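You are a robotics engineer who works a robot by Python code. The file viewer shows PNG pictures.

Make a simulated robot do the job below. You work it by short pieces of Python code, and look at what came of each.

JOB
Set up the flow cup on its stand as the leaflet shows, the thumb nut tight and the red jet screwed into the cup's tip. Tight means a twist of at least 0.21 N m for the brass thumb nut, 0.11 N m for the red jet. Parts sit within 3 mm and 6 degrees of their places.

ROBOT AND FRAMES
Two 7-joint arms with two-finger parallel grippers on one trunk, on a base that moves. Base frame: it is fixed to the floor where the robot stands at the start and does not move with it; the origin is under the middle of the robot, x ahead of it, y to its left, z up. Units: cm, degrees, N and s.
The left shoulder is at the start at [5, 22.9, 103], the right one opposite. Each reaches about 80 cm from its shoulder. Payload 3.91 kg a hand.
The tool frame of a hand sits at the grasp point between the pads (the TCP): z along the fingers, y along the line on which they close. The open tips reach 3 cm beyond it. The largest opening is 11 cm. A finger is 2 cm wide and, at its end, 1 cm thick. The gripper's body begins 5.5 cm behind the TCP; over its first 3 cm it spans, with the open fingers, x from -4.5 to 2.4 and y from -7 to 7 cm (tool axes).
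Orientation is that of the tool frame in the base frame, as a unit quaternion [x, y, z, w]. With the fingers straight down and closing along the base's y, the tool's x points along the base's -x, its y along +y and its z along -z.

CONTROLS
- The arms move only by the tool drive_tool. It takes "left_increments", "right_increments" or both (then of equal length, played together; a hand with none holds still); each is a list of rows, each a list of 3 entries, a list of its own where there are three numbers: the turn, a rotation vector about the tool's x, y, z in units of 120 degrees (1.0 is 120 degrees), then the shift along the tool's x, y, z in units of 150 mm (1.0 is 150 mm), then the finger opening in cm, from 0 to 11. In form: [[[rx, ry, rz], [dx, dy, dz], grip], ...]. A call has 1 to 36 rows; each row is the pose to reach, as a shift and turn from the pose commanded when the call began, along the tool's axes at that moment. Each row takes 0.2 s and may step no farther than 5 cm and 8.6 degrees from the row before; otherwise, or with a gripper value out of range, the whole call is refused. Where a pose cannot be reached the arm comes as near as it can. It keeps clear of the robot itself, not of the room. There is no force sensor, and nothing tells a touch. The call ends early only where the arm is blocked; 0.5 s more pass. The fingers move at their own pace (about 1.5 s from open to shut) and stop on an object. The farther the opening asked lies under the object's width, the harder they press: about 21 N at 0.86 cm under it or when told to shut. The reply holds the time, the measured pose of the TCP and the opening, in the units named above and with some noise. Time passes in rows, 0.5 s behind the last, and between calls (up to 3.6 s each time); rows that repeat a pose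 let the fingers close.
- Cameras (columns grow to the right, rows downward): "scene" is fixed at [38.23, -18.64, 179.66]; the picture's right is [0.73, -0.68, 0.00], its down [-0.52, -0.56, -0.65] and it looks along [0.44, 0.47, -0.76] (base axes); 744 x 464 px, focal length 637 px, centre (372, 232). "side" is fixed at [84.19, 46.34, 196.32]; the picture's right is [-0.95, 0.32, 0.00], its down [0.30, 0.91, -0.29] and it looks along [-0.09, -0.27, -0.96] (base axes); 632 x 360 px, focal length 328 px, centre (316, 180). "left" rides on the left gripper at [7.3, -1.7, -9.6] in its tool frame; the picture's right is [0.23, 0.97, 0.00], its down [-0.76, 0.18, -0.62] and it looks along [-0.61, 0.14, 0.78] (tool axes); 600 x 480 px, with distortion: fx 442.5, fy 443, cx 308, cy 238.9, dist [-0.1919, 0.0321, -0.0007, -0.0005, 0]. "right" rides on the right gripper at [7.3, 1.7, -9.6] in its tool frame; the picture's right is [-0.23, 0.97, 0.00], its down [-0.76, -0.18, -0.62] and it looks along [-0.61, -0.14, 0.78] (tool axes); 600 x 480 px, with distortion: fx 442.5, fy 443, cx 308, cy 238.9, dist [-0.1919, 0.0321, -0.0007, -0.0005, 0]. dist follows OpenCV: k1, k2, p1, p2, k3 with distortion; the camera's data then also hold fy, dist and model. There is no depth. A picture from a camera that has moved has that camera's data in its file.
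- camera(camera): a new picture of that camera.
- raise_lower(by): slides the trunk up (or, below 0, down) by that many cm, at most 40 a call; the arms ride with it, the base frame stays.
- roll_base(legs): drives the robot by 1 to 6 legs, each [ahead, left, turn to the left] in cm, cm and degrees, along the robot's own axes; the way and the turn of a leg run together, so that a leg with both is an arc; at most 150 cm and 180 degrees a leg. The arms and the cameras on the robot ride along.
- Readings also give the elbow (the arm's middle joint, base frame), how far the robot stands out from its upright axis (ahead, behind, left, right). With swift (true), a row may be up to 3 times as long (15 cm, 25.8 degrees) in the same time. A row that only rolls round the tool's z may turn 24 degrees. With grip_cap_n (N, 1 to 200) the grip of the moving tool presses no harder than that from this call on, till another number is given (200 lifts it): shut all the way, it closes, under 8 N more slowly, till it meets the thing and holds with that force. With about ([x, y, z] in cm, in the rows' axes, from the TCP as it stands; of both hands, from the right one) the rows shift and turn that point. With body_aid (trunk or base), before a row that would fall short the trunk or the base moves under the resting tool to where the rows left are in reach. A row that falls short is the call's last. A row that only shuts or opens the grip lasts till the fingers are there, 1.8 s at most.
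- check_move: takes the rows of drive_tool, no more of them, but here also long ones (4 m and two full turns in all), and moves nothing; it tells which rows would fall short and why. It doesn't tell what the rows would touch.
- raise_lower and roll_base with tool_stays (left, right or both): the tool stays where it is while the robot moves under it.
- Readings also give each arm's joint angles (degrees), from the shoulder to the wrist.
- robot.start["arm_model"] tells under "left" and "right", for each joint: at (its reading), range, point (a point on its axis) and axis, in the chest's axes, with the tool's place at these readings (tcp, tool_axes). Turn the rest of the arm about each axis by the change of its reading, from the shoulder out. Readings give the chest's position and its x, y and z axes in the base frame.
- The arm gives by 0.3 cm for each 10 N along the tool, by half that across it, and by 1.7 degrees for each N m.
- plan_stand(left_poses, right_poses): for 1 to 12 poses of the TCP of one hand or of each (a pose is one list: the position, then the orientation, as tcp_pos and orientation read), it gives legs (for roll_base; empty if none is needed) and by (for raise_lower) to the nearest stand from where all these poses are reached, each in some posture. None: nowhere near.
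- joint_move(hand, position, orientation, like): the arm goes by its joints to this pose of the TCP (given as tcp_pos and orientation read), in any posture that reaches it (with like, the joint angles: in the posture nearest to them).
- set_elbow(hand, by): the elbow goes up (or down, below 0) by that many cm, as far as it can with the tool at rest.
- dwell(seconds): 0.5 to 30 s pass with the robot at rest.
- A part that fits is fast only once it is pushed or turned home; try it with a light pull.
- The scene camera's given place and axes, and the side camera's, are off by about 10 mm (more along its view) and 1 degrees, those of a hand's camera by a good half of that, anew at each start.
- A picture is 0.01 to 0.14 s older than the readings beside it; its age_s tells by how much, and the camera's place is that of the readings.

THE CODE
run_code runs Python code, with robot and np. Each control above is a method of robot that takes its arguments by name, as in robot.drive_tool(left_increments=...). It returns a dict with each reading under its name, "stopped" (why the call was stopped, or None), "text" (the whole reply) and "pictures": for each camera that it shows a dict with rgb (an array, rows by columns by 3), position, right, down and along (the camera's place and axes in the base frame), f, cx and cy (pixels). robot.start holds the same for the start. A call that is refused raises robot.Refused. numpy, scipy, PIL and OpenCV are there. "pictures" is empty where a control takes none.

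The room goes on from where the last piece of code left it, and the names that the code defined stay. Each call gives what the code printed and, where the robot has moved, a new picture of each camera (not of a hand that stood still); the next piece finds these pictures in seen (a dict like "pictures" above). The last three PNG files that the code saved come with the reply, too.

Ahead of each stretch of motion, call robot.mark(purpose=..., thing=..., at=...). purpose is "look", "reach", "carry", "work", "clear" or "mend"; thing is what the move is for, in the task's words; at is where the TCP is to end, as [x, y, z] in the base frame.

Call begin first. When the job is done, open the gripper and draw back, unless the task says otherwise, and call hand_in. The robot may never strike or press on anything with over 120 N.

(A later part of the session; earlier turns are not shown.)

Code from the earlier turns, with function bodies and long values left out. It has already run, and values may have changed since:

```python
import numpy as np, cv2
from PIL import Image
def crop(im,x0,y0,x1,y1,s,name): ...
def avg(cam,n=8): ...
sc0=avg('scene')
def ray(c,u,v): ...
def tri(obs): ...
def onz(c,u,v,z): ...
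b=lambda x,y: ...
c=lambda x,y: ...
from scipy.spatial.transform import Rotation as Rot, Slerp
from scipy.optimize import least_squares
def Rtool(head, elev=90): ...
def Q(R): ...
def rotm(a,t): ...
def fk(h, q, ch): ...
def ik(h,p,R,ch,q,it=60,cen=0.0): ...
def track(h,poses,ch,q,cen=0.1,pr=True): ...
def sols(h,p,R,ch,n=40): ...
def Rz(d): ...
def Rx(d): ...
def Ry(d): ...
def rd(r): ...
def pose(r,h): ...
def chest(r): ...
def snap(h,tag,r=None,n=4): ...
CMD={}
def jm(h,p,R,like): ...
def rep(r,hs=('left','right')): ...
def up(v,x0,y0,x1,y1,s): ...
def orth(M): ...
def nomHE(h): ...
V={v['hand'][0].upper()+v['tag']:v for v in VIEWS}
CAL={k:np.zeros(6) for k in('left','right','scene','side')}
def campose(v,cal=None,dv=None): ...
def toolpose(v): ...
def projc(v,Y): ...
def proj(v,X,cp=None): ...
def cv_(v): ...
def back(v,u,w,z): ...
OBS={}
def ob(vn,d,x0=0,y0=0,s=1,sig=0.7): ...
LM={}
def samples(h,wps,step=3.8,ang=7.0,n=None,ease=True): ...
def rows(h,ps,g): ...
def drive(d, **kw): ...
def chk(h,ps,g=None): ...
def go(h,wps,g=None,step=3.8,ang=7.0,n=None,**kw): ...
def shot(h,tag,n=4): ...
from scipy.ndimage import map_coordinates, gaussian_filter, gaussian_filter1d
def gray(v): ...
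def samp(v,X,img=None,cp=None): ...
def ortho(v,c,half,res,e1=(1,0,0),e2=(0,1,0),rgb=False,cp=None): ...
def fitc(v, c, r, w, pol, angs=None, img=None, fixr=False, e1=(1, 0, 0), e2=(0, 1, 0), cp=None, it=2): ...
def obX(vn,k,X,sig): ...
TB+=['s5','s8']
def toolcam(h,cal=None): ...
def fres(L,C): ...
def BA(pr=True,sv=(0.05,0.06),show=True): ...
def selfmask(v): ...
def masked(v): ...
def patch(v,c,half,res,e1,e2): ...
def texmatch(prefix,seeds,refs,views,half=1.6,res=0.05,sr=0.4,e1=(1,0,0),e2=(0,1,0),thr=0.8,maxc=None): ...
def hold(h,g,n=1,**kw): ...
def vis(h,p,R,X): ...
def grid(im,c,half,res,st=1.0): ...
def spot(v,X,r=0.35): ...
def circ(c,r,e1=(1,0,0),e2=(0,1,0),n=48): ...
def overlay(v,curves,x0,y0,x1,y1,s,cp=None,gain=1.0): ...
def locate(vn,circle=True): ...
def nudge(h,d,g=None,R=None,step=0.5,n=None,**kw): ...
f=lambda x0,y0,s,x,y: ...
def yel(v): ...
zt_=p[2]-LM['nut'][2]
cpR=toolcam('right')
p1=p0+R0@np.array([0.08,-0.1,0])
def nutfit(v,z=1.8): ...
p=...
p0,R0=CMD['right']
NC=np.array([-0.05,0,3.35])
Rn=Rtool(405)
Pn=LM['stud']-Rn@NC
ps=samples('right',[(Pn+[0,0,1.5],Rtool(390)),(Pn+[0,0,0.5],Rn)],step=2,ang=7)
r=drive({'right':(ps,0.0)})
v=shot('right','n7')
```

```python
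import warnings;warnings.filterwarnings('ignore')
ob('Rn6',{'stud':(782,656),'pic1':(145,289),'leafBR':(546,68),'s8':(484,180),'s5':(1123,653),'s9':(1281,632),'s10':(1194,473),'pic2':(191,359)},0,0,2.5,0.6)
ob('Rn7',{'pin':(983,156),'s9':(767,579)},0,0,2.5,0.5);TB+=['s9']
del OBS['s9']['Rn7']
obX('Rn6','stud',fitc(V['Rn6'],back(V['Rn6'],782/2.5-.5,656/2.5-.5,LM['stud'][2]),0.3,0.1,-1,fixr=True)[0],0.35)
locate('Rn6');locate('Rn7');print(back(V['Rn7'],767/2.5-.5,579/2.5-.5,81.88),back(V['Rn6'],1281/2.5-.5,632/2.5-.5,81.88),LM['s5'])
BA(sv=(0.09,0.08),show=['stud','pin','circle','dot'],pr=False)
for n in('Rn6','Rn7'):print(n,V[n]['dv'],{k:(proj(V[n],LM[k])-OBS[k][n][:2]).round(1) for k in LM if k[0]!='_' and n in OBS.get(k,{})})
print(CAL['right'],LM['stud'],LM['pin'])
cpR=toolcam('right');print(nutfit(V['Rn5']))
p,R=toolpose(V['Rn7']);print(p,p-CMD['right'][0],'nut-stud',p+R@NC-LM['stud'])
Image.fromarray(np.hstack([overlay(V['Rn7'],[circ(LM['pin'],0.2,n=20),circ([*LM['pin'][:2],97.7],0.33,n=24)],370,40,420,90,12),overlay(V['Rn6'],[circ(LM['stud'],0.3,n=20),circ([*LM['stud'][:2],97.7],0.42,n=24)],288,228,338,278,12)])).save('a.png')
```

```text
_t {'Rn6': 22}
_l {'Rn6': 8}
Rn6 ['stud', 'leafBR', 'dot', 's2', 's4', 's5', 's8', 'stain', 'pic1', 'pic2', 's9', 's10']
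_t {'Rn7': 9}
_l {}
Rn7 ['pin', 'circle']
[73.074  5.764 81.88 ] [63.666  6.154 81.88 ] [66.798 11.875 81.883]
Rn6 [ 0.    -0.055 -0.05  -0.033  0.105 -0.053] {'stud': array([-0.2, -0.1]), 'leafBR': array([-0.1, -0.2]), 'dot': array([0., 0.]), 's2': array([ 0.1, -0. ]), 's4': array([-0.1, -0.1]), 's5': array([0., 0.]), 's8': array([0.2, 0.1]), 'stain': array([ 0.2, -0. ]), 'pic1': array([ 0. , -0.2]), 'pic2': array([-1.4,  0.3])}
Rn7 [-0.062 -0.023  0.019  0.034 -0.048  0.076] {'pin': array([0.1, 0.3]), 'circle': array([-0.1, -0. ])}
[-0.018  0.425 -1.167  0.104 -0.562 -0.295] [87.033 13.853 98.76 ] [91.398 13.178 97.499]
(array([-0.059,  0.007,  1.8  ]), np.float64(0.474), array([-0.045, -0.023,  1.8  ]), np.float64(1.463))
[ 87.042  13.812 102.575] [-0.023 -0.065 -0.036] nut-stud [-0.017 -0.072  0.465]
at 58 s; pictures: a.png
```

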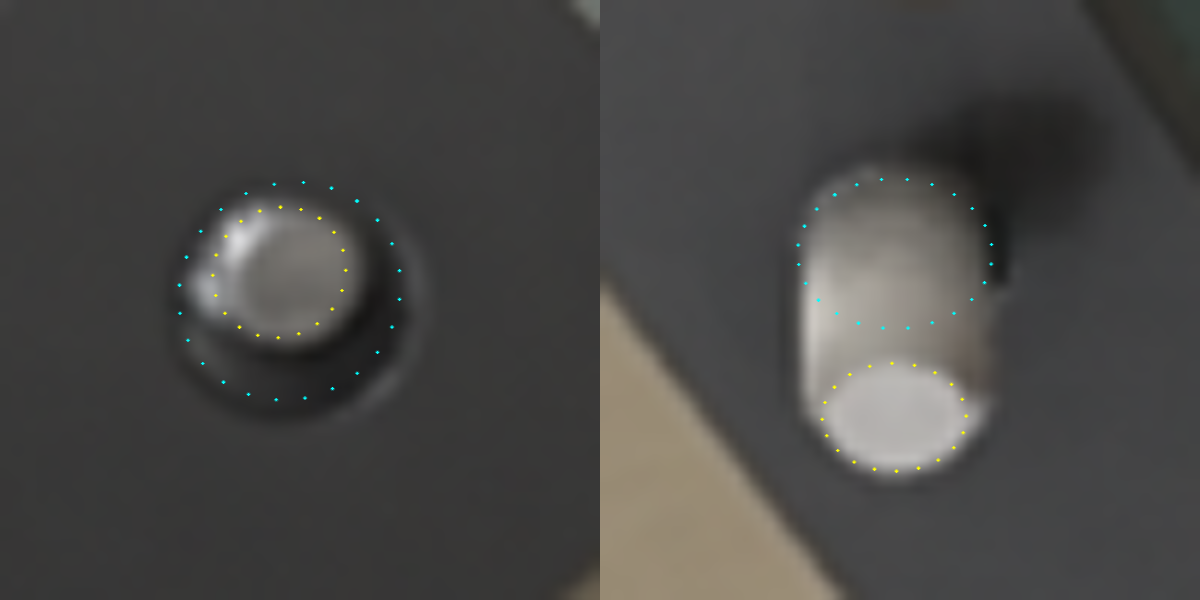

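```python
ob('Rn7',{'pin':(298,284)},370,40,12,0.3)
def loc1(vn,extra=None,sv=(0.1,0.1)):
    # pose of one view against fixed landmarks
    v=V[vn];ks=[k for k in OBS if vn in OBS[k] and k in LM];X=np.array([LM[k] for k in ks]);O=np.array([OBS[k][vn] for k in ks])
    def f(d):
        e=((proj(v,X,campose(v,None,d))-O[:,:2])/O[:,2:]).ravel() if ks else np.zeros(0)
        pp,_=toolpose({**v,'dv':d})
        return np.r_[e/(1+(e/2.5)**2)**.25,d[:3]/sv[0],d[3:]/sv[1],(pp-v['tcp'])/0.08]
    s=least_squares(f,np.zeros(6));v['dv']=s.x;p,R=toolpose(v);sd=np.sqrt(np.diag(np.linalg.inv(s.jac.T@s.jac)))
    print(vn,len(ks),'tcp',p,'+-',sd[:3].round(2),'-cmd',p-v['cmd'][0],np.degrees(Rot.from_matrix(R@v['cmd'][1].T).as_rotvec()));return p,R
loc1('Rn7')
robot.mark(purpose='work',thing='brass thumb nut',at=[87.03,13.85,101.0])
r=nudge('right',[0.04,0.05,-0.85],n=5);rep(r,['right']);v=shot('right','n8')
def pinob(vn):
    try:
        c_,r_,m,n=fitc(V[vn],[*LM['pin'][:2],97.66],0.335,0.13,1,fixr=True,img=masked(V[vn]));print('pinhole',c_,m,n);return c_
    except: pass
locate('Rn8');loc1('Rn8');pinob('Rn7');pinob('Rn8');print(nutfit(v))
Image.fromarray(np.hstack([up(V['Rn7'],250,40,450,240,4),up(V['Rn8'],250,40,450,240,4)])).save('a.png')
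```

```text
Rn7 11 tcp [ 87.035  13.863 102.537] +- [0.02 0.03 0.04] -cmd [-0.03  -0.013 -0.073] [ 0.022 -0.152  0.04 ]
t 59.5 stopped None
right [ 87.2   14.   101.84] open 2.89 [94.1, 21.9, -84.8, 84.4, 93.2, -97.1, -153.2] elb [75.89, -13.54, 117.3] | err [0.096 0.073 0.079] [0.062 0.15  0.028]
right n8 cam-derived tcp [ 86.983  13.878 101.805] -cmd [-0.121 -0.049  0.045] [-0.012  0.041 -0.09 ]
_t {'Rn8': 9}
_l {}
Rn8 ['circle']
Rn8 10 tcp [ 87.126  13.898 101.839] +- [0.05 0.05 0.05] -cmd [ 0.022 -0.029  0.078] [-0.018  0.004 -0.003]
pinhole [91.351 13.181 97.66 ] 0.02759563289714717 71
pinhole [91.402 13.127 97.66 ] 0.026389100124527776 69
(array([-0.027,  0.003,  1.8  ]), np.float64(0.421), array([0.013, 0.006, 1.8  ]), np.float64(1.48))
at 59 s; pictures: scene, right, side, a.png
```

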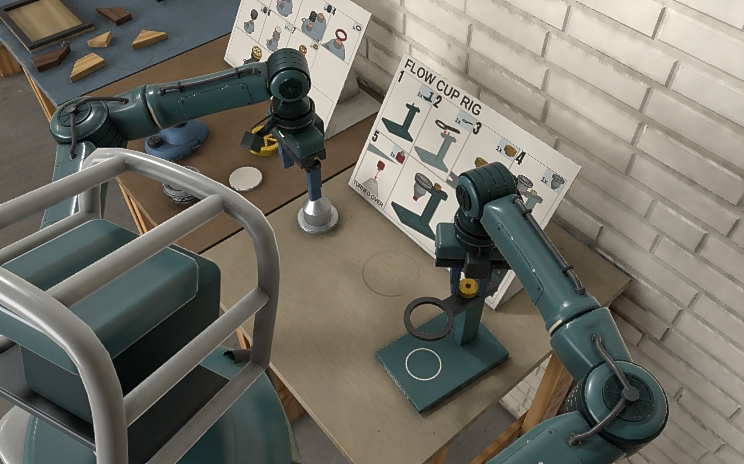

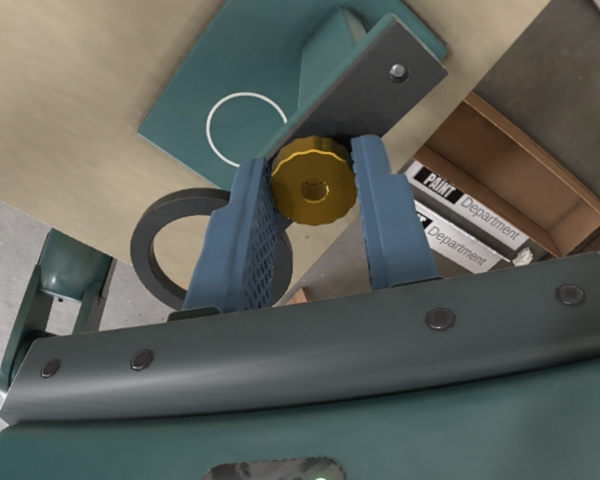

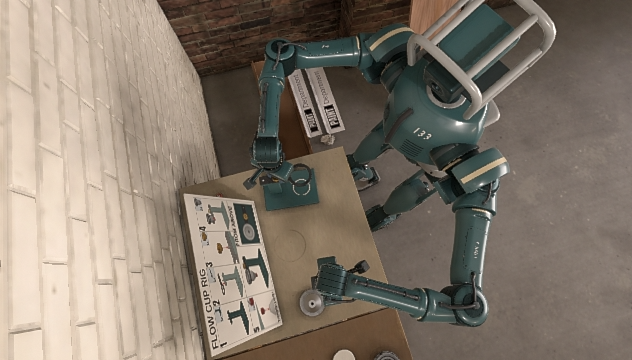

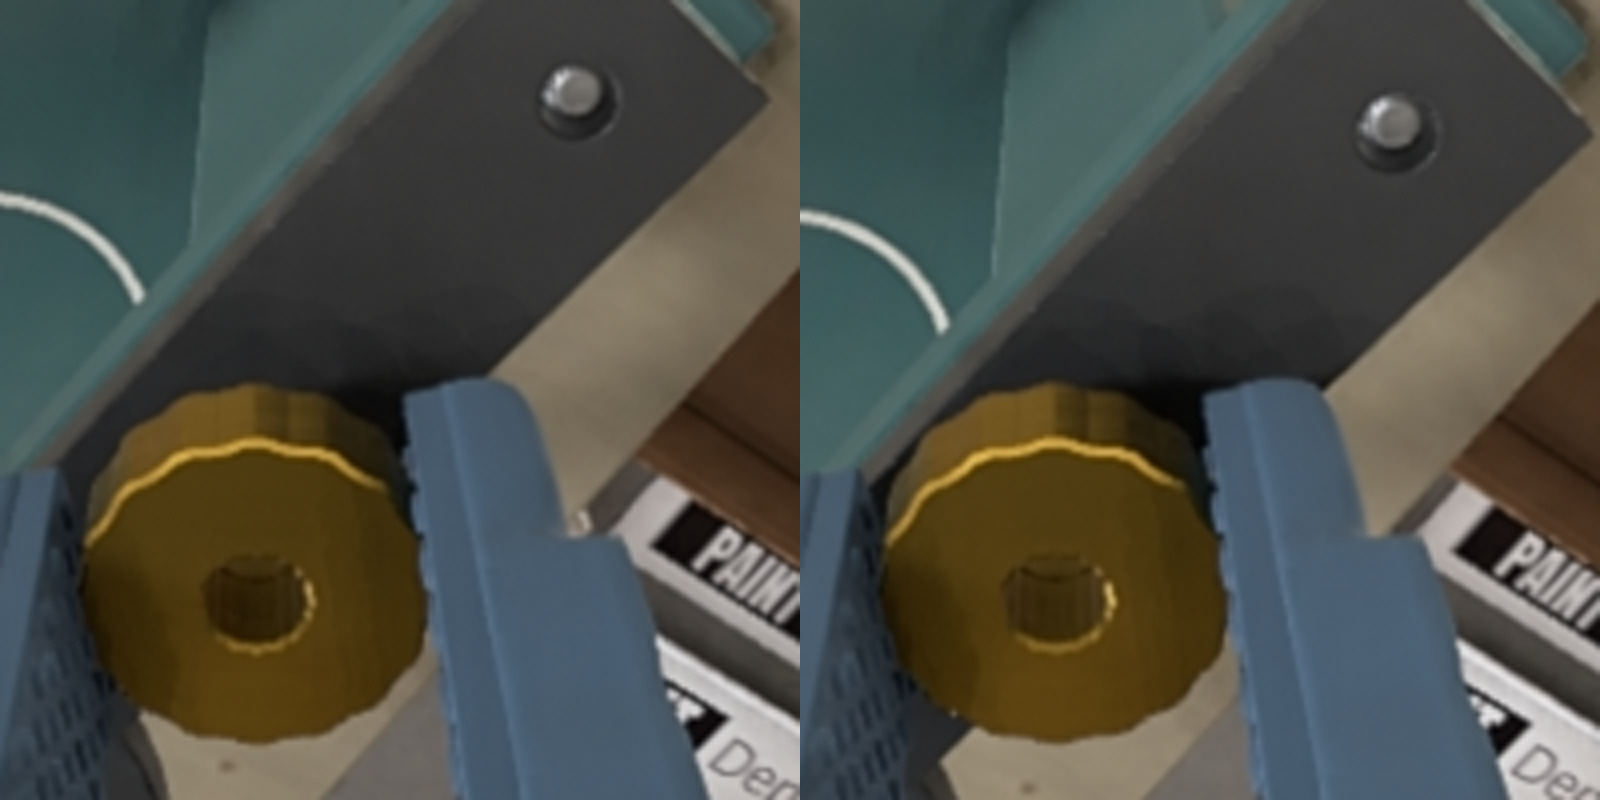

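```python
ASEED=[[*LM['pin'][:2],97.56]]
def locA(vn,ref):
    # add the pin by matching against a view of like heading
    c_=LM['pin']+[0,0,0.05];T=patch(V[ref],c_,0.6,0.02,(1,0,0),(0,1,0));I=patch(V[vn],c_,1.0,0.02,(1,0,0),(0,1,0))
    if T is None or I is None:return
    M=cv2.matchTemplate(I,T,cv2.TM_CCOEFF_NORMED);y,x=np.unravel_index(M.argmax(),M.shape)
    if M.max()<0.7 or min(x,y)<1 or max(x,y)>M.shape[0]-2:return
    sub=lambda a,b_,c:(a-c)/(2*(a-2*b_+c));d=(np.array([x+sub(*M[y,x-1:x+2]),y+sub(*M[y-1:y+2,x])])-20)*0.02
    o=OBS['pin'][ref];X=back(V[ref],o[0],o[1],c_[2]);obX(vn,'pin',X+[*d,0],0.25)
locA('Rn8','Rn7');loc1('Rn8')
def roll(h,axis,off,deg,dz,per=20,ease=True):
    # turn clockwise seen from above by deg about the upright through axis (x,y); off = that axis in the tool frame; sink by dz
    p0,R0=CMD[h];n=int(np.ceil(abs(deg)/per+(1 if ease else 0)));v=np.ones(n)
    if ease and n>=3:v[0]=v[-1]=.5
    s=np.cumsum(v)/v.sum();c0=(p0+R0@off)[:2];out=[]
    for t in s:
        R=Rz(-deg*t)@R0;c_=c0+(np.array(axis)-c0)*min(1,3*t);out.append((np.r_[c_-(R@off)[:2],p0[2]-dz*t],R))
    return out
def rows(h,ps,g):
    p0,R0=CMD[h];g=[g]*len(ps) if np.isscalar(g) else g;out=[];prev=np.zeros(3)
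    for (p,R),gg in zip(ps,g):
        rv=Rot.from_matrix(R0.T@R).as_rotvec();a=np.linalg.norm(rv)
        if a>1e-6:
            alt=rv*(1-2*np.pi/a)
            if np.linalg.norm(alt-prev)<np.linalg.norm(rv-prev):rv=alt
        prev=rv;out.append([(np.degrees(rv)/120).tolist(),(R0.T@(p-p0)/15).tolist(),float(gg)])
    return out
r=nudge('right',[-0.02,-0.02,-0.2],n=2);rep(r,['right']);v=shot('right','n9');locate('Rn9');locA('Rn9','Rn8');loc1('Rn9');print(nutfit(v))
try: print(chk('right',roll('right',(87.05,13.87),np.array([-0.05,0,0]),320,0.2)))
except Exception as e: print('refused',e)
```

```text
Rn8 11 tcp [ 87.068  13.941 101.794] +- [0.02 0.03 0.04] -cmd [-0.037  0.014  0.034] [-0.064 -0.037  0.012]
t 60.0 stopped None
right [ 87.19  13.99 101.84] open 2.89 [94.0, 21.9, -84.8, 84.4, 93.1, -97.0, -153.2] elb [75.77, -13.84, 117.12] | err [0.106 0.083 0.279] [ 0.044 -0.106  0.028]
right n9 cam-derived tcp [ 86.971  13.882 101.812] -cmd [-0.113 -0.025  0.251] [ 0.002 -0.071 -0.102]
_t {'Rn9': 9}
_l {}
Rn9 ['circle']
Rn9 11 tcp [ 87.111  13.947 101.761] +- [0.02 0.03 0.04] -cmd [0.026 0.04  0.2  ] [-0.108 -0.073  0.1  ]
(array([0.003, 0.001, 1.8  ]), np.float64(0.432), array([0.023, 0.002, 1.8  ]), np.float64(1.482))
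every row is in reach
at 60 s; pictures: scene, side
```

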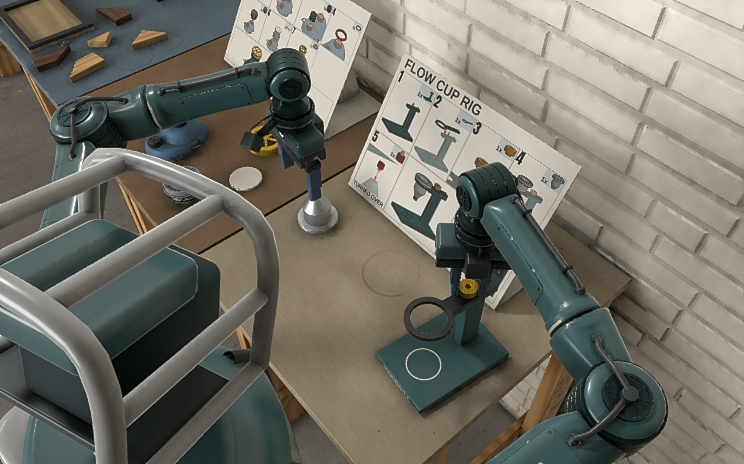

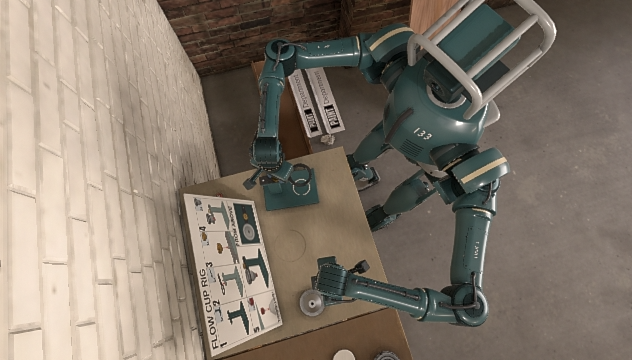

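```python
AX=(87.06,13.88);OFF=np.array([-0.03,0,0])
r=drive({'right':(roll('right',AX,OFF,160,0.06,per=16),0.0)});rep(r,['right']);v=shot('right','n10');locate('Rn10');loc1('Rn10');print(nutfit(v))
def standchk():
    s=avg('scene',4);s.update(hand='scene',tag='x');a=fitc(s,LM['circle'],2.89,0.9,2,fixr=True);b_=fitc(sc0,LM['circle'],2.89,0.5,2,fixr=True);print('stand circle moved',(a[0]-b_[0])[:2],a[2]);return s
s=standchk()
Image.fromarray(up(v,100,0,550,330,3)).save('a.png')
```

```text
t 62.6 stopped None
right [ 87.07  13.9  101.69] open 2.89 [95.9, 22.1, -87.6, 84.6, 95.0, -95.2, 6.7] elb [75.77, -13.87, 118.06] | err [0.023 0.047 0.189] [-0.255 -0.026  0.092]
right n10 cam-derived tcp [ 87.046  13.873 101.724] -cmd [-0.001  0.02   0.224] [-0.234  0.023  0.059]
_t {'Rn10': 3}
_l {}
Rn10 ['circle', 'stain']
Rn10 5 tcp [ 86.873  13.884 101.682] +- [0.05 0.05 0.06] -cmd [-0.174  0.031  0.181] [-0.259  0.192  0.287]
(array([-0.043,  0.014,  1.8  ]), np.float64(0.472), array([-0.016, -0.006,  1.8  ]), np.float64(1.468))
stand circle moved [-0.005 -0.001] 0.0014783373409550382
at 63 s; pictures: scene, right, side, a.png
```

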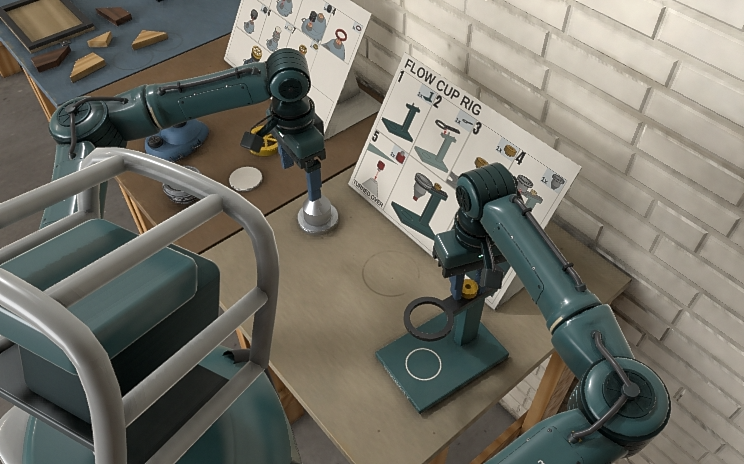

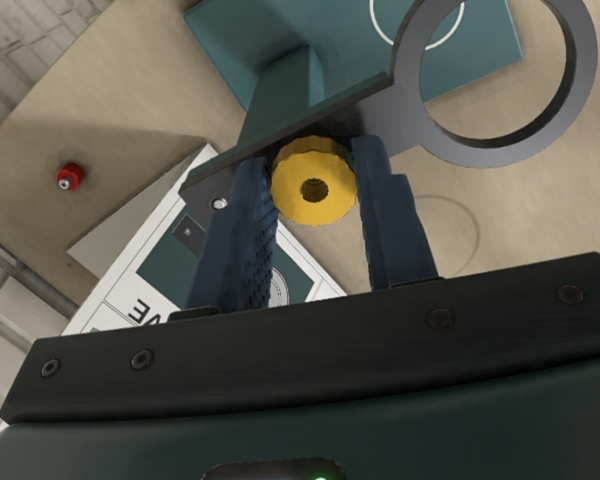

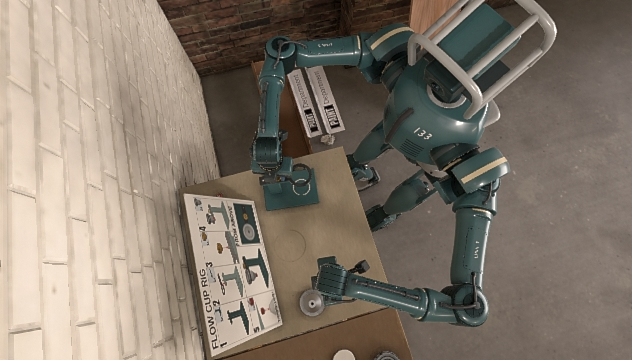

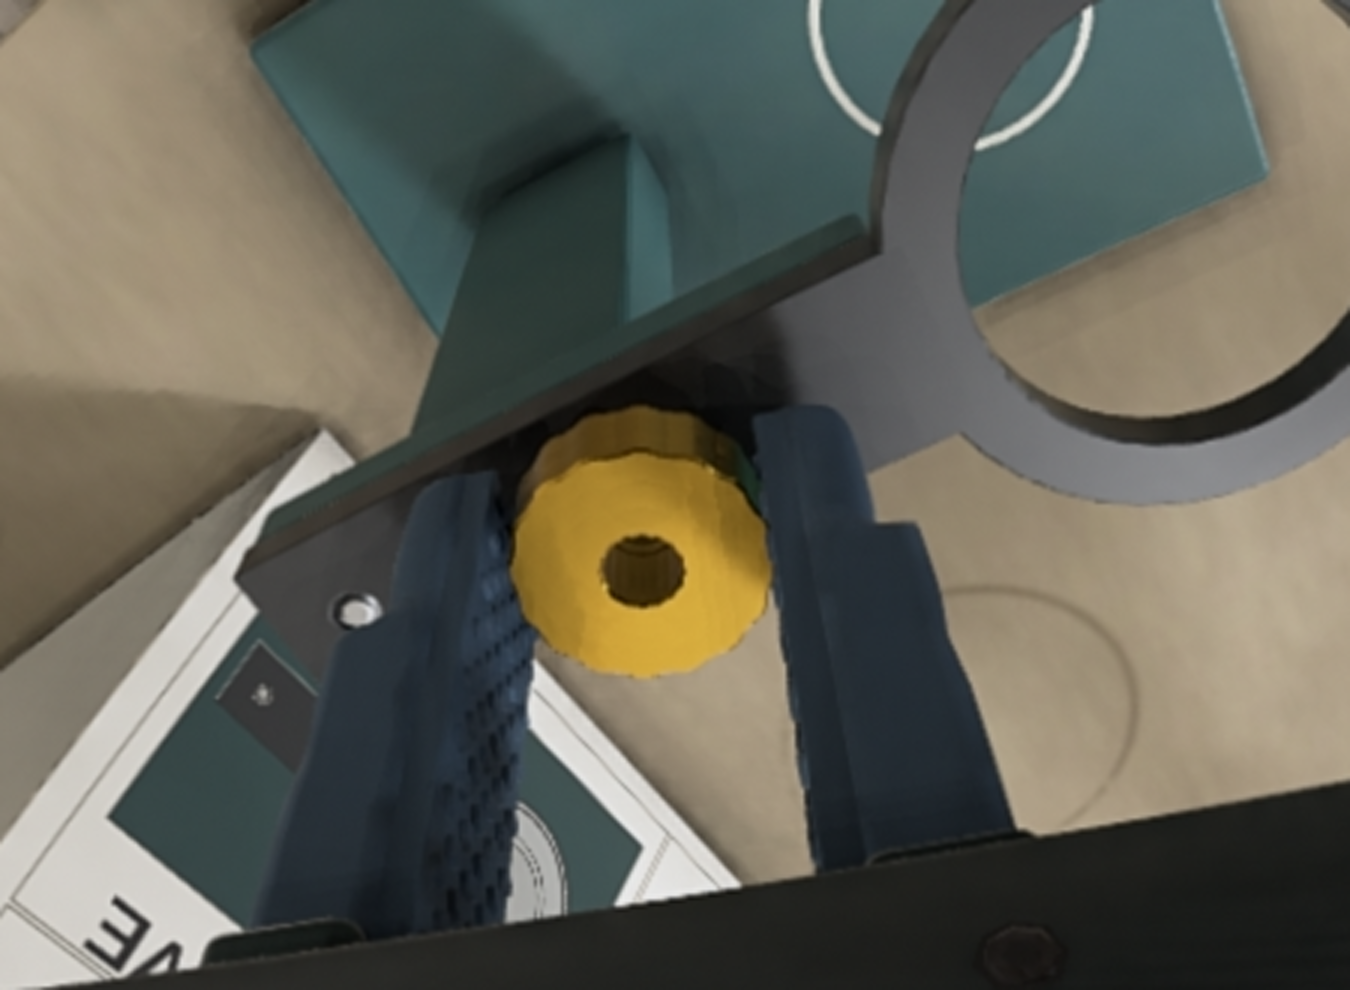

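```python
r=drive({'right':(roll('right',AX,OFF,160,0.06,per=20),0.0)});rep(r,['right']);v=shot('right','n11');locate('Rn11');loc1('Rn11');print(nutfit(v));s=standchk()
Image.fromarray(up(v,100,0,550,330,3)).save('a.png')
```

```text
t 64.7 stopped None
right [ 87.11  13.95 101.7 ] open 2.89 [101.9, 21.9, -95.3, 84.6, 100.7, -90.1, 166.3] elb [75.35, -13.49, 120.4] | err [0.047 0.04  0.259] [-0.021 -0.486 -0.106]
right n11 cam-derived tcp [ 87.136  13.93  101.599] -cmd [0.073 0.02  0.158] [ 0.051 -0.372 -0.137]
_t {'Rn11': 4}
_l {}
Rn11 ['circle']
Rn11 3 tcp [ 87.081  13.834 101.649] +- [0.05 0.05 0.05] -cmd [ 0.018 -0.076  0.208] [-0.058 -0.308  0.084]
(array([-0.024,  0.011,  1.8  ]), np.float64(0.42), array([0.002, 0.019, 1.8  ]), np.float64(1.493))
stand circle moved [-0.006 -0.001] 0.001743254891525492
at 65 s; pictures: scene, right, side, a.png
```

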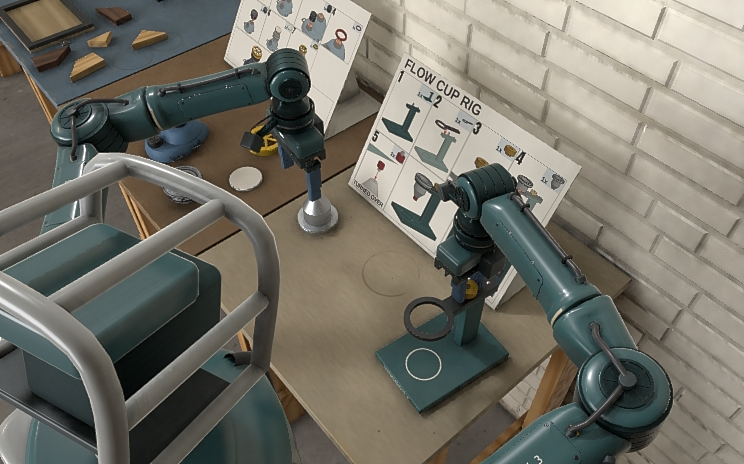

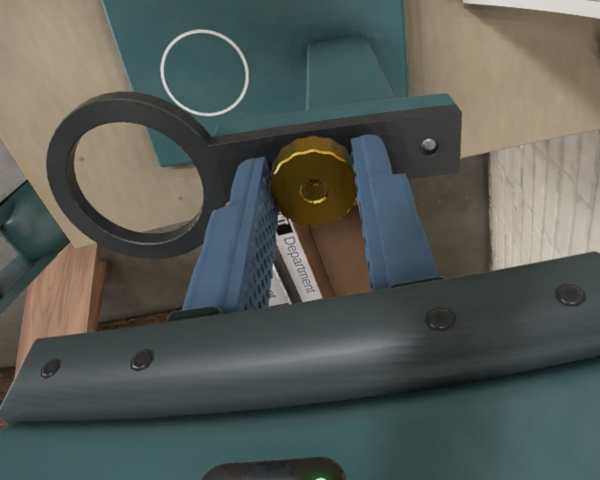

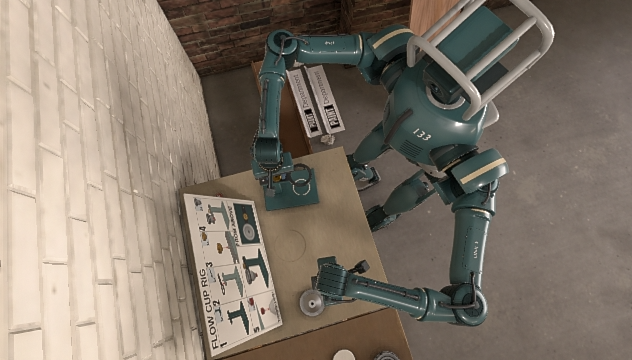

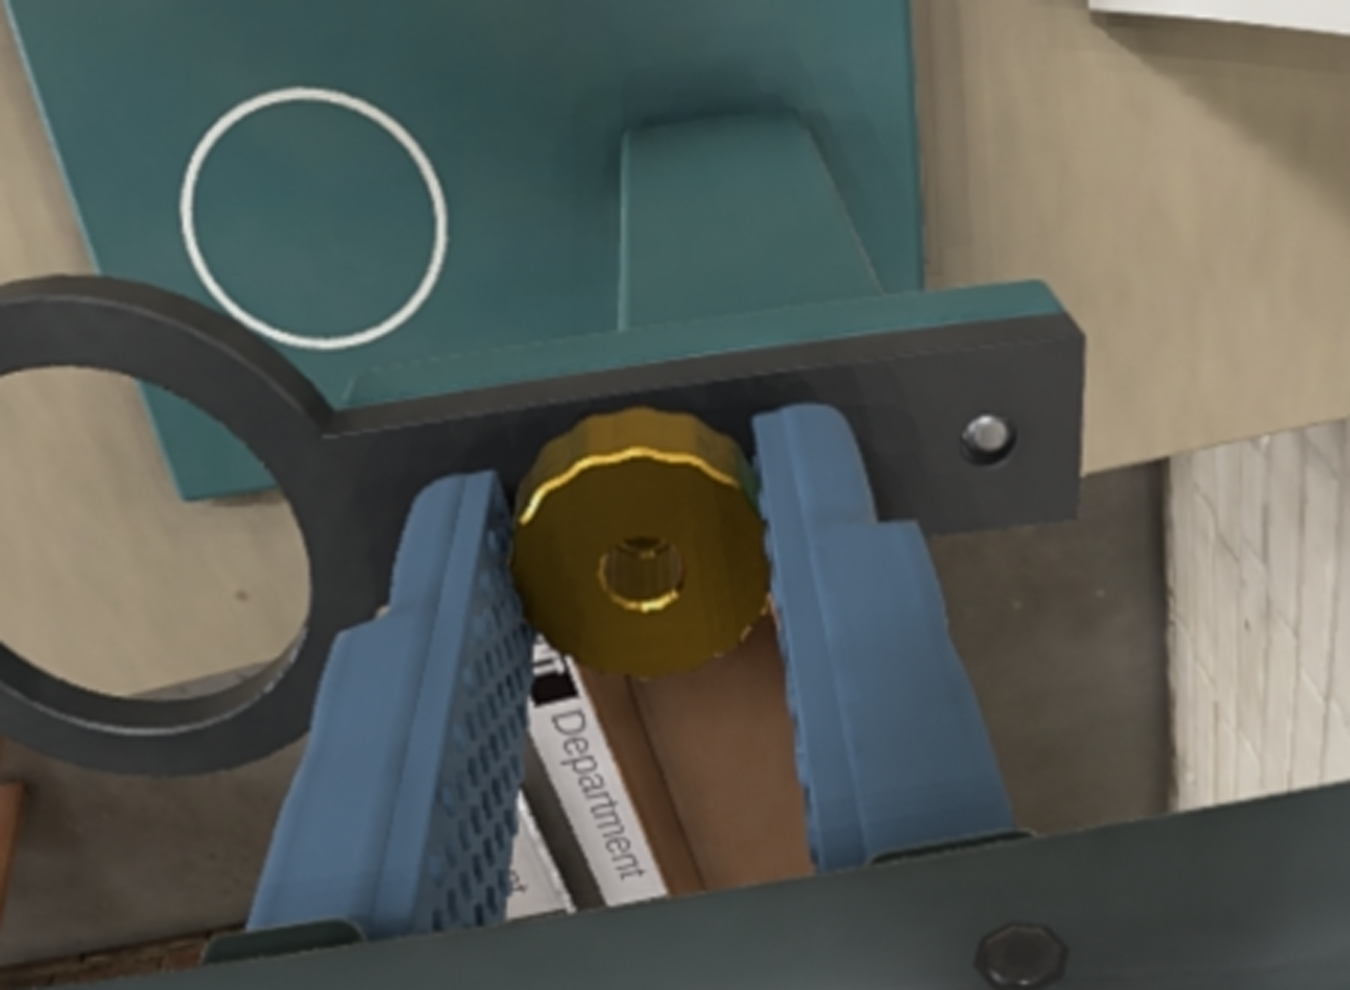

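```python
ob('Rn11',{'pin':(989,434)},100,0,3,0.3);loc1('Rn11')
def chain(h,fn_list):
    # build poses from several steps that each start where the last ended
    keep=CMD[h];ps=[];gs=[]
    for fn,g in fn_list:
        q=fn();ps+=q;gs+=[g]*len(q);CMD[h]=q[-1]
    CMD[h]=keep;return ps,gs
def cycle(h,axis,off,zgrip,back_,fwd,feed,gopen,per=20,**kw):
    z0=CMD[h][0][2]
    ps,gs=chain(h,[(lambda:[CMD[h]],gopen),(lambda:roll(h,axis,off,-back_,z0-zgrip,per=23.9,ease=False),gopen),(lambda:[CMD[h]]*2,0.0),(lambda:roll(h,axis,off,fwd,feed,per=per),0.0)])
    return drive({h:(ps,gs)},**kw)
AX=(87.04,13.86);OFF=np.zeros(3)
zc=101.66
for i,tag in enumerate(('n12','n13')):
    r=cycle('right',AX,OFF,zc,320,320,0.16,4.0);rep(r,['right']);v=shot('right',tag);locate('R'+tag);locA('R'+tag,'Rn11');p,R=loc1('R'+tag);nf=nutfit(v);print(nf);s=standchk()
    zc-=0.12
    if r['stopped'] or r['right_opening']>3.1:break
Image.fromarray(np.hstack([up(V[n],255,110,465,240,2.5) for n in('Rn11','Rn12','Rn13')])).save('a.png')
```

```text
Rn11 4 tcp [ 87.079  13.911 101.542] +- [0.03 0.04 0.04] -cmd [0.016 0.001 0.101] [-0.157 -0.224  0.233]
t 72.7 stopped None
right [ 87.03  13.94 101.63] open 2.85 [100.1, 22.1, -93.7, 84.6, 99.3, -91.0, 166.3] elb [75.42, -13.57, 119.72] | err [-0.01  0.08  0.13] [-0.     0.    -0.106]
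right n12 cam-derived tcp [ 86.993  13.818 101.486] -cmd [-0.047 -0.042 -0.014] [ 0.193 -0.01  -0.237]
_t {'Rn12': 4}
_l {}
Rn12 ['circle']
Rn12 3 tcp [ 87.053  13.781 101.556] +- [0.04 0.05 0.05] -cmd [ 0.013 -0.079  0.056] [ 0.091 -0.021 -0.046]
(array([0.068, 0.01 , 1.8  ]), np.float64(0.421), array([0.09 , 0.022, 1.8  ]), np.float64(1.494))
stand circle moved [-0.006 -0.001] 0.0015245588017767098
t 81.0 stopped None
right [ 87.12  13.81 101.33] open 2.92 [100.5, 22.1, -94.0, 84.8, 99.5, -90.9, 166.6] elb [75.4, -13.97, 119.43] | err [ 0.08 -0.05 -0.05] [-0.085 -0.077 -0.352]
right n13 cam-derived tcp [ 87.153  13.688 101.392] -cmd [ 0.113 -0.172  0.012] [-0.069 -0.158 -0.348]
_t {'Rn13': 4}
_l {}
Rn13 ['circle']
Rn13 3 tcp [ 87.064  13.722 101.361] +- [0.04 0.05 0.05] -cmd [ 0.024 -0.138 -0.019] [-0.09  -0.053 -0.179]
(array([0.086, 0.014, 1.8  ]), np.float64(0.42), array([0.109, 0.019, 1.8  ]), np.float64(1.497))
stand circle moved [-0.008 -0.003] 0.002244428025399259
at 81 s; pictures: scene, side, a.png
```

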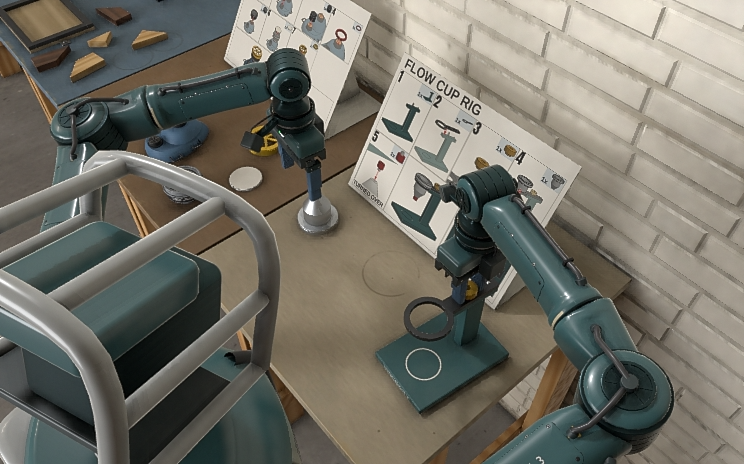

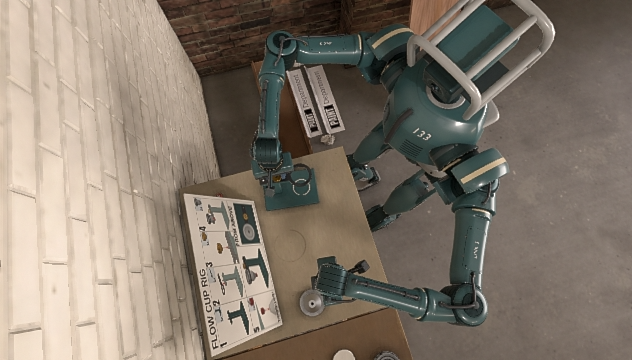

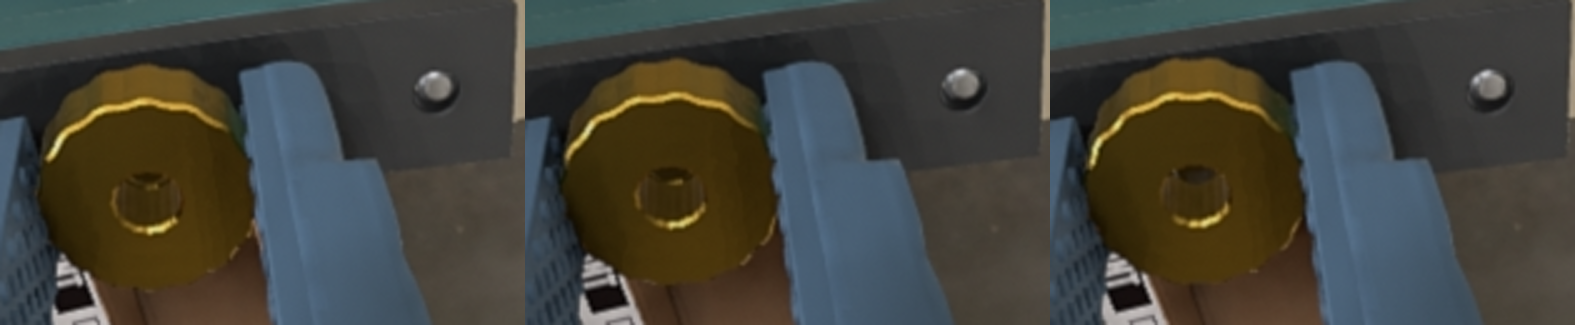

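```python
def tm(vr,v,uv,h=8,s=8):
    u0,w0=int(round(uv[0])),int(round(uv[1]));k=4
    T=cv2.resize(gray(vr)[w0-h:w0+h+1,u0-h:u0+h+1],None,fx=k,fy=k,interpolation=cv2.INTER_CUBIC);I=cv2.resize(gray(v)[w0-h-s:w0+h+s+1,u0-h-s:u0+h+s+1],None,fx=k,fy=k,interpolation=cv2.INTER_CUBIC)
    M=cv2.matchTemplate(I,T,cv2.TM_CCOEFF_NORMED);y,x=np.unravel_index(M.argmax(),M.shape);sub=lambda a,b_,c:(a-c)/(2*(a-2*b_+c))
    return np.array(uv[:2])+(np.array([x+sub(*M[y,x-1:x+2]),y+sub(*M[y-1:y+2,x])])/k-s),M.max()
def nutz(vn,ref):
    v=V[vn];pp,q=tm(V[ref],v,OBS['pin'][ref],10,10);OBS['pin'][vn]=(*pp,0.25);p,R=loc1(vn)
    nf=nutfit(v);uv=proj(v,nf[0],cpR);o,d=ray(cv_(v),*uv);dl=(LM['pin']-back(v,*pp,LM['pin'][2]));o=o+dl
    t=((LM['stud']-o)[:2]@d[:2])/(d[:2]@d[:2]);X=o+t*d;print(vn,'nut top z %.3f'%X[2],'side miss',(X-LM['stud'])[:2],'z in tool %.2f'%(p[2]-X[2]));return X[2]
for n in('Rn8','Rn9'):nutz(n,'Rn7')
for n in('Rn11','Rn12','Rn13'):nutz(n,'Rn11')
print('seat at',97.66+LM['nut'][2]-LM['dot'][2])
a=fitc(V['Rn13'],[79.84,14.97,97.68],3.79,0.3,1,angs=np.arange(180,300,3),fixr=True);print(a)
Image.fromarray(overlay(V['Rn13'],[circ([79.83,14.97,97.68],3.79,n=90),circ([79.83,14.97,97.68],2.83,n=90),circ([*LM['pin'][:2],97.68],0.33,n=16),circ([*LM['stud'][:2],98.76],0.3,n=16)],30,70,480,280,3.3,gain=1.5)).save('a.png')
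```

```text
Rn8 11 tcp [ 87.068  13.935 101.798] +- [0.02 0.03 0.04] -cmd [-0.037  0.008  0.038] [-0.059 -0.04   0.004]
Rn8 nut top z 99.924 side miss [-0.023  0.037] z in tool 1.87
Rn9 11 tcp [ 87.109  13.945 101.762] +- [0.02 0.03 0.04] -cmd [0.025 0.039 0.201] [-0.107 -0.076  0.096]
Rn9 nut top z 99.770 side miss [-0.02   0.031] z in tool 1.99
Rn11 4 tcp [ 87.079  13.915 101.538] +- [0.03 0.04 0.04] -cmd [0.017 0.005 0.097] [-0.162 -0.219  0.24 ]
Rn11 nut top z 99.641 side miss [ 0.044 -0.014] z in tool 1.90
Rn12 4 tcp [ 87.072  13.846 101.489] +- [0.03 0.04 0.04] -cmd [ 0.032 -0.014 -0.011] [0.001 0.072 0.082]
Rn12 nut top z 99.556 side miss [ 0.028 -0.009] z in tool 1.93
Rn13 4 tcp [ 87.08   13.789 101.288] +- [0.03 0.03 0.04] -cmd [ 0.04  -0.071 -0.092] [-0.175  0.035 -0.049]
Rn13 nut top z 99.417 side miss [ 0.054 -0.018] z in tool 1.87
seat at 99.1895952335789
(array([79.917, 15.03 , 97.68 ]), 3.79, np.float64(0.010071012390092893), np.int64(40))
at 81 s; pictures: a.png
```

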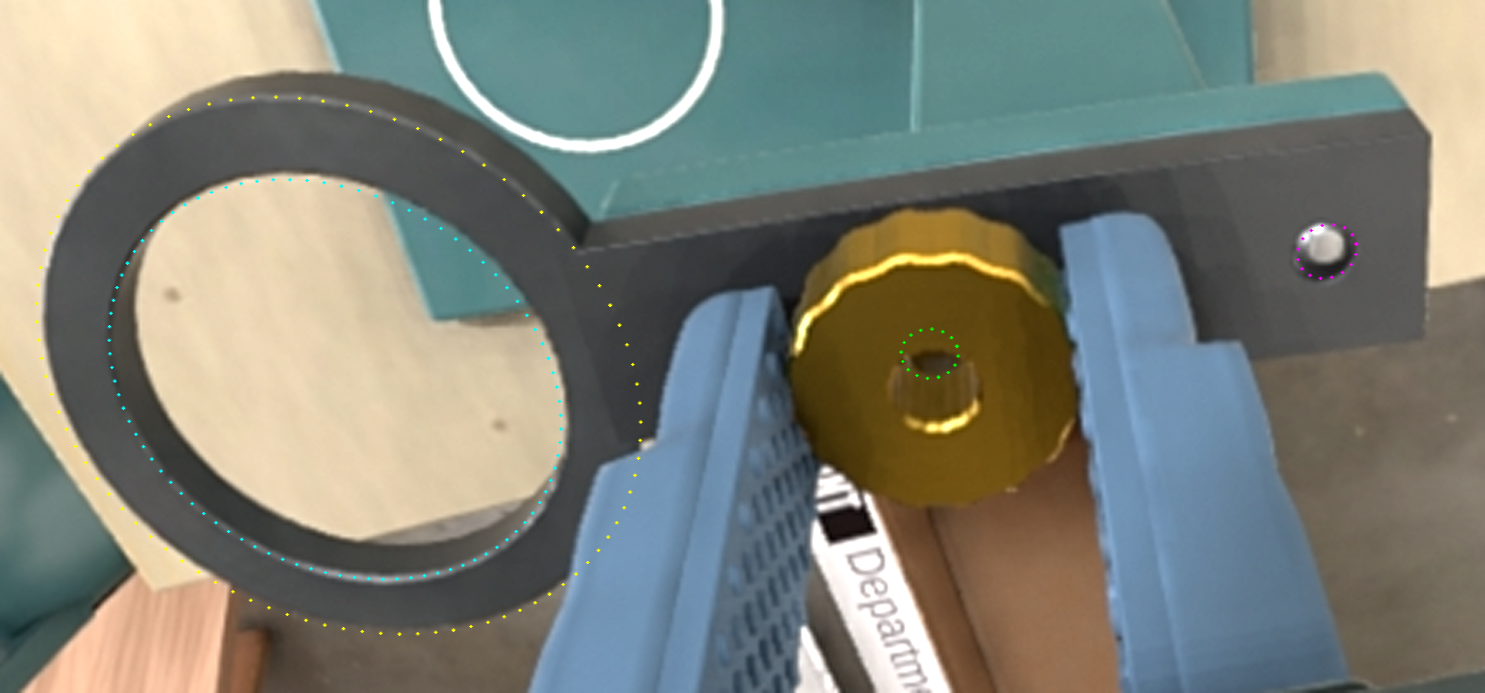

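```python
def knurl(v,z=1.9,N=16):
    c_=fitc(v,[0,0,z],0.45,0.25,1,cp=cpR)[0];a=np.radians(np.r_[125:236:1.0]);t=np.linspace(1.25,1.7,91)
    X=c_+np.stack([np.cos(a)[:,None]*t,np.sin(a)[:,None]*t,0*a[:,None]*t],-1);I=samp(v,X,yel(v),cpR);G=gaussian_filter1d(I,4,axis=1,order=1,mode='nearest');rr=t[G.argmin(1)]
    A=np.c_[np.ones_like(a),np.cos(a),np.sin(a),np.cos(N*a),np.sin(N*a)];x=least_squares(lambda x:A@x-rr,[1.48,0,0,0,0],loss='cauchy',f_scale=.02).x
    return round(np.degrees(np.arctan2(x[4],x[3]))/N,1),round(np.hypot(x[3],x[4]),3)
for N in(12,14,16,18):print(N,[knurl(V[n],N=N) for n in('Rn5','Rn7','Rn10','Rn11','Rn12','Rn13')])
def regrip(h,axis,off,zgrip,back_,gopen,**kw):
    z0=CMD[h][0][2]
    ps,gs=chain(h,[(lambda:[CMD[h]],gopen),(lambda:roll(h,axis,off,-back_,z0-zgrip,per=23.9,ease=False),gopen),(lambda:[CMD[h]]*2,0.0)])
    return drive({h:(ps,gs)},**kw)
r=regrip('right',AX,OFF,101.32,320,4.0,grip_cap_n=10);rep(r,['right']);v=shot('right','n14');print(knurl(v))
r=drive({'right':(roll('right',AX,OFF,320,0.12,per=20),0.0)});rep(r,['right']);v=shot('right','n15');print(knurl(v));locate('Rn15');nutz('Rn15','Rn11');s=standchk()
Image.fromarray(np.hstack([up(V[n],255,110,465,240,2.5) for n in('Rn13','Rn14','Rn15')])).save('a.png')
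```

```text
12 [(np.float64(1.7), np.float64(0.004)), (np.float64(3.3), np.float64(0.008)), (np.float64(-1.5), np.float64(0.004)), (np.float64(-8.9), np.float64(0.004)), (np.float64(9.7), np.float64(0.011)), (np.float64(9.5), np.float64(0.015))]
14 [(np.float64(-10.5), np.float64(0.011)), (np.float64(12.3), np.float64(0.014)), (np.float64(-11.5), np.float64(0.015)), (np.float64(-12.4), np.float64(0.016)), (np.float64(-5.5), np.float64(0.018)), (np.float64(3.0), np.float64(0.015))]
16 [(np.float64(-9.7), np.float64(0.02)), (np.float64(-10.4), np.float64(0.024)), (np.float64(-10.4), np.float64(0.022)), (np.float64(-11.0), np.float64(0.015)), (np.float64(-6.1), np.float64(0.03)), (np.float64(-0.3), np.float64(0.024))]
18 [(np.float64(-8.9), np.float64(0.011)), (np.float64(-9.7), np.float64(0.015)), (np.float64(-8.5), np.float64(0.013)), (np.float64(8.9), np.float64(0.006)), (np.float64(-4.7), np.float64(0.018)), (np.float64(-0.2), np.float64(0.018))]
t 85.9 stopped None
right [ 87.13  13.91 101.27] open 2.94 [93.4, 21.9, -84.8, 84.4, 92.8, -96.9, -153.4] elb [76.06, -13.81, 116.61] | err [ 0.09  0.05 -0.05] [0.018 0.256 0.284]
right n14 cam-derived tcp [ 87.008  13.897 101.227] -cmd [-0.032  0.037 -0.093] [0.066 0.28  0.124]
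(np.float64(3.5), np.float64(0.02))
t 89.7 stopped None
right [ 87.05  13.92 101.2 ] open 2.94 [100.2, 22.0, -94.6, 84.6, 99.6, -90.3, 166.4] elb [75.39, -13.67, 119.8] | err [0.01 0.06 0.  ] [-0.077  0.084 -0.106]
right n15 cam-derived tcp [ 87.106  13.928 101.077] -cmd [ 0.066  0.068 -0.123] [ 0.061  0.121 -0.275]
(np.float64(3.8), np.float64(0.018))
_t {'Rn15': 4}
_l {}
Rn15 ['circle']
Rn15 4 tcp [ 87.088  13.879 101.084] +- [0.03 0.03 0.03] -cmd [ 0.048  0.019 -0.116] [-0.096  0.217  0.001]
Rn15 nut top z 99.332 side miss [ 0.039 -0.013] z in tool 1.75
stand circle moved [-0.006 -0.001] 0.0008208179223565537
at 90 s; pictures: scene, side, a.png
```

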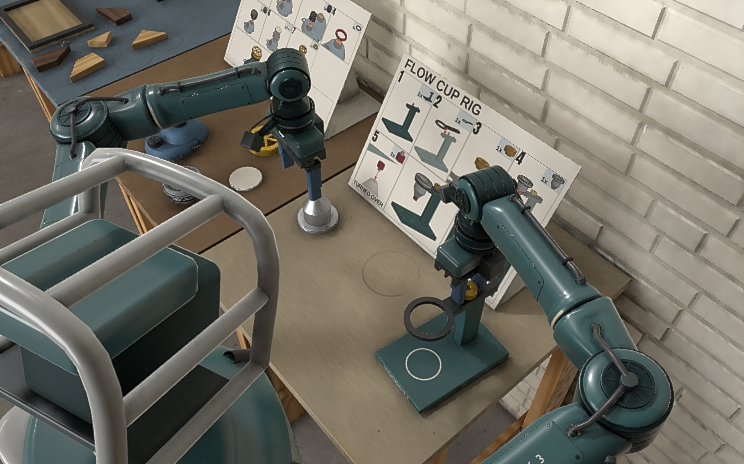

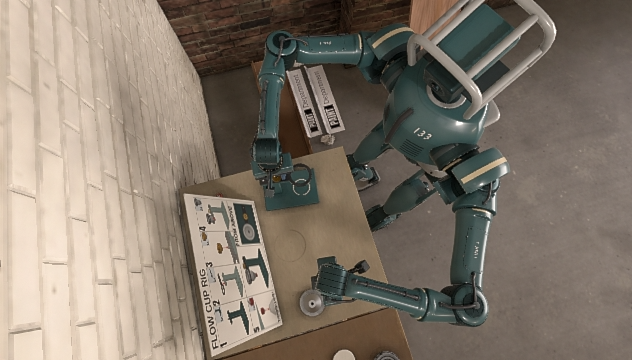

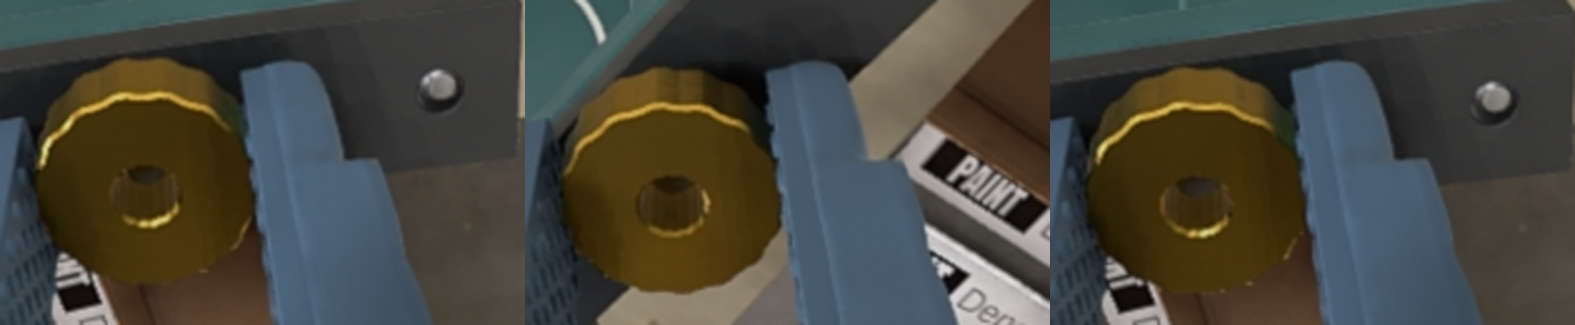

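```python
r=regrip('right',AX,OFF,101.27,320,4.0);rep(r,['right']);v=shot('right','n16');print(knurl(v))
r=drive({'right':(roll('right',AX,OFF,320,0.11,per=20),0.0)});rep(r,['right']);v=shot('right','n17');print(knurl(v));locate('Rn17');nutz('Rn17','Rn11');s=standchk()
Image.fromarray(np.hstack([up(V[n],255,110,465,240,2.5) for n in('Rn15','Rn16','Rn17')])).save('a.png')
```

```text
t 94.7 stopped None
right [ 87.1   13.81 101.25] open 2.91 [94.0, 22.1, -85.0, 84.7, 93.1, -96.8, -153.1] elb [75.85, -13.58, 116.7] | err [ 0.06 -0.05 -0.02] [-0.     0.     0.028]
right n16 cam-derived tcp [ 87.066  13.781 101.148] -cmd [ 0.026 -0.079 -0.122] [ 0.144 -0.021 -0.056]
(np.float64(9.5), np.float64(0.021))
t 99.0 stopped None
right [ 87.03  13.86 101.13] open 2.9 [99.5, 22.2, -93.4, 84.9, 98.6, -91.0, 166.3] elb [75.71, -13.49, 119.1] | err [-0.01  0.   -0.03] [-0.085 -0.077  0.134]
right n17 cam-derived tcp [ 86.953  13.778 100.97 ] -cmd [-0.087 -0.082 -0.19 ] [-0.036 -0.104  0.046]
(np.float64(10.4), np.float64(0.016))
_t {'Rn17': 4}
_l {}
Rn17 ['circle']
Rn17 4 tcp [ 87.064  13.846 101.066] +- [0.03 0.03 0.04] -cmd [ 0.024 -0.014 -0.094] [-0.056 -0.097  0.096]
Rn17 nut top z 99.240 side miss [ 0.033 -0.011] z in tool 1.83
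stand circle moved [-0.005 -0.002] 0.0015528460631419883
at 99 s; pictures: scene, side, a.png
```

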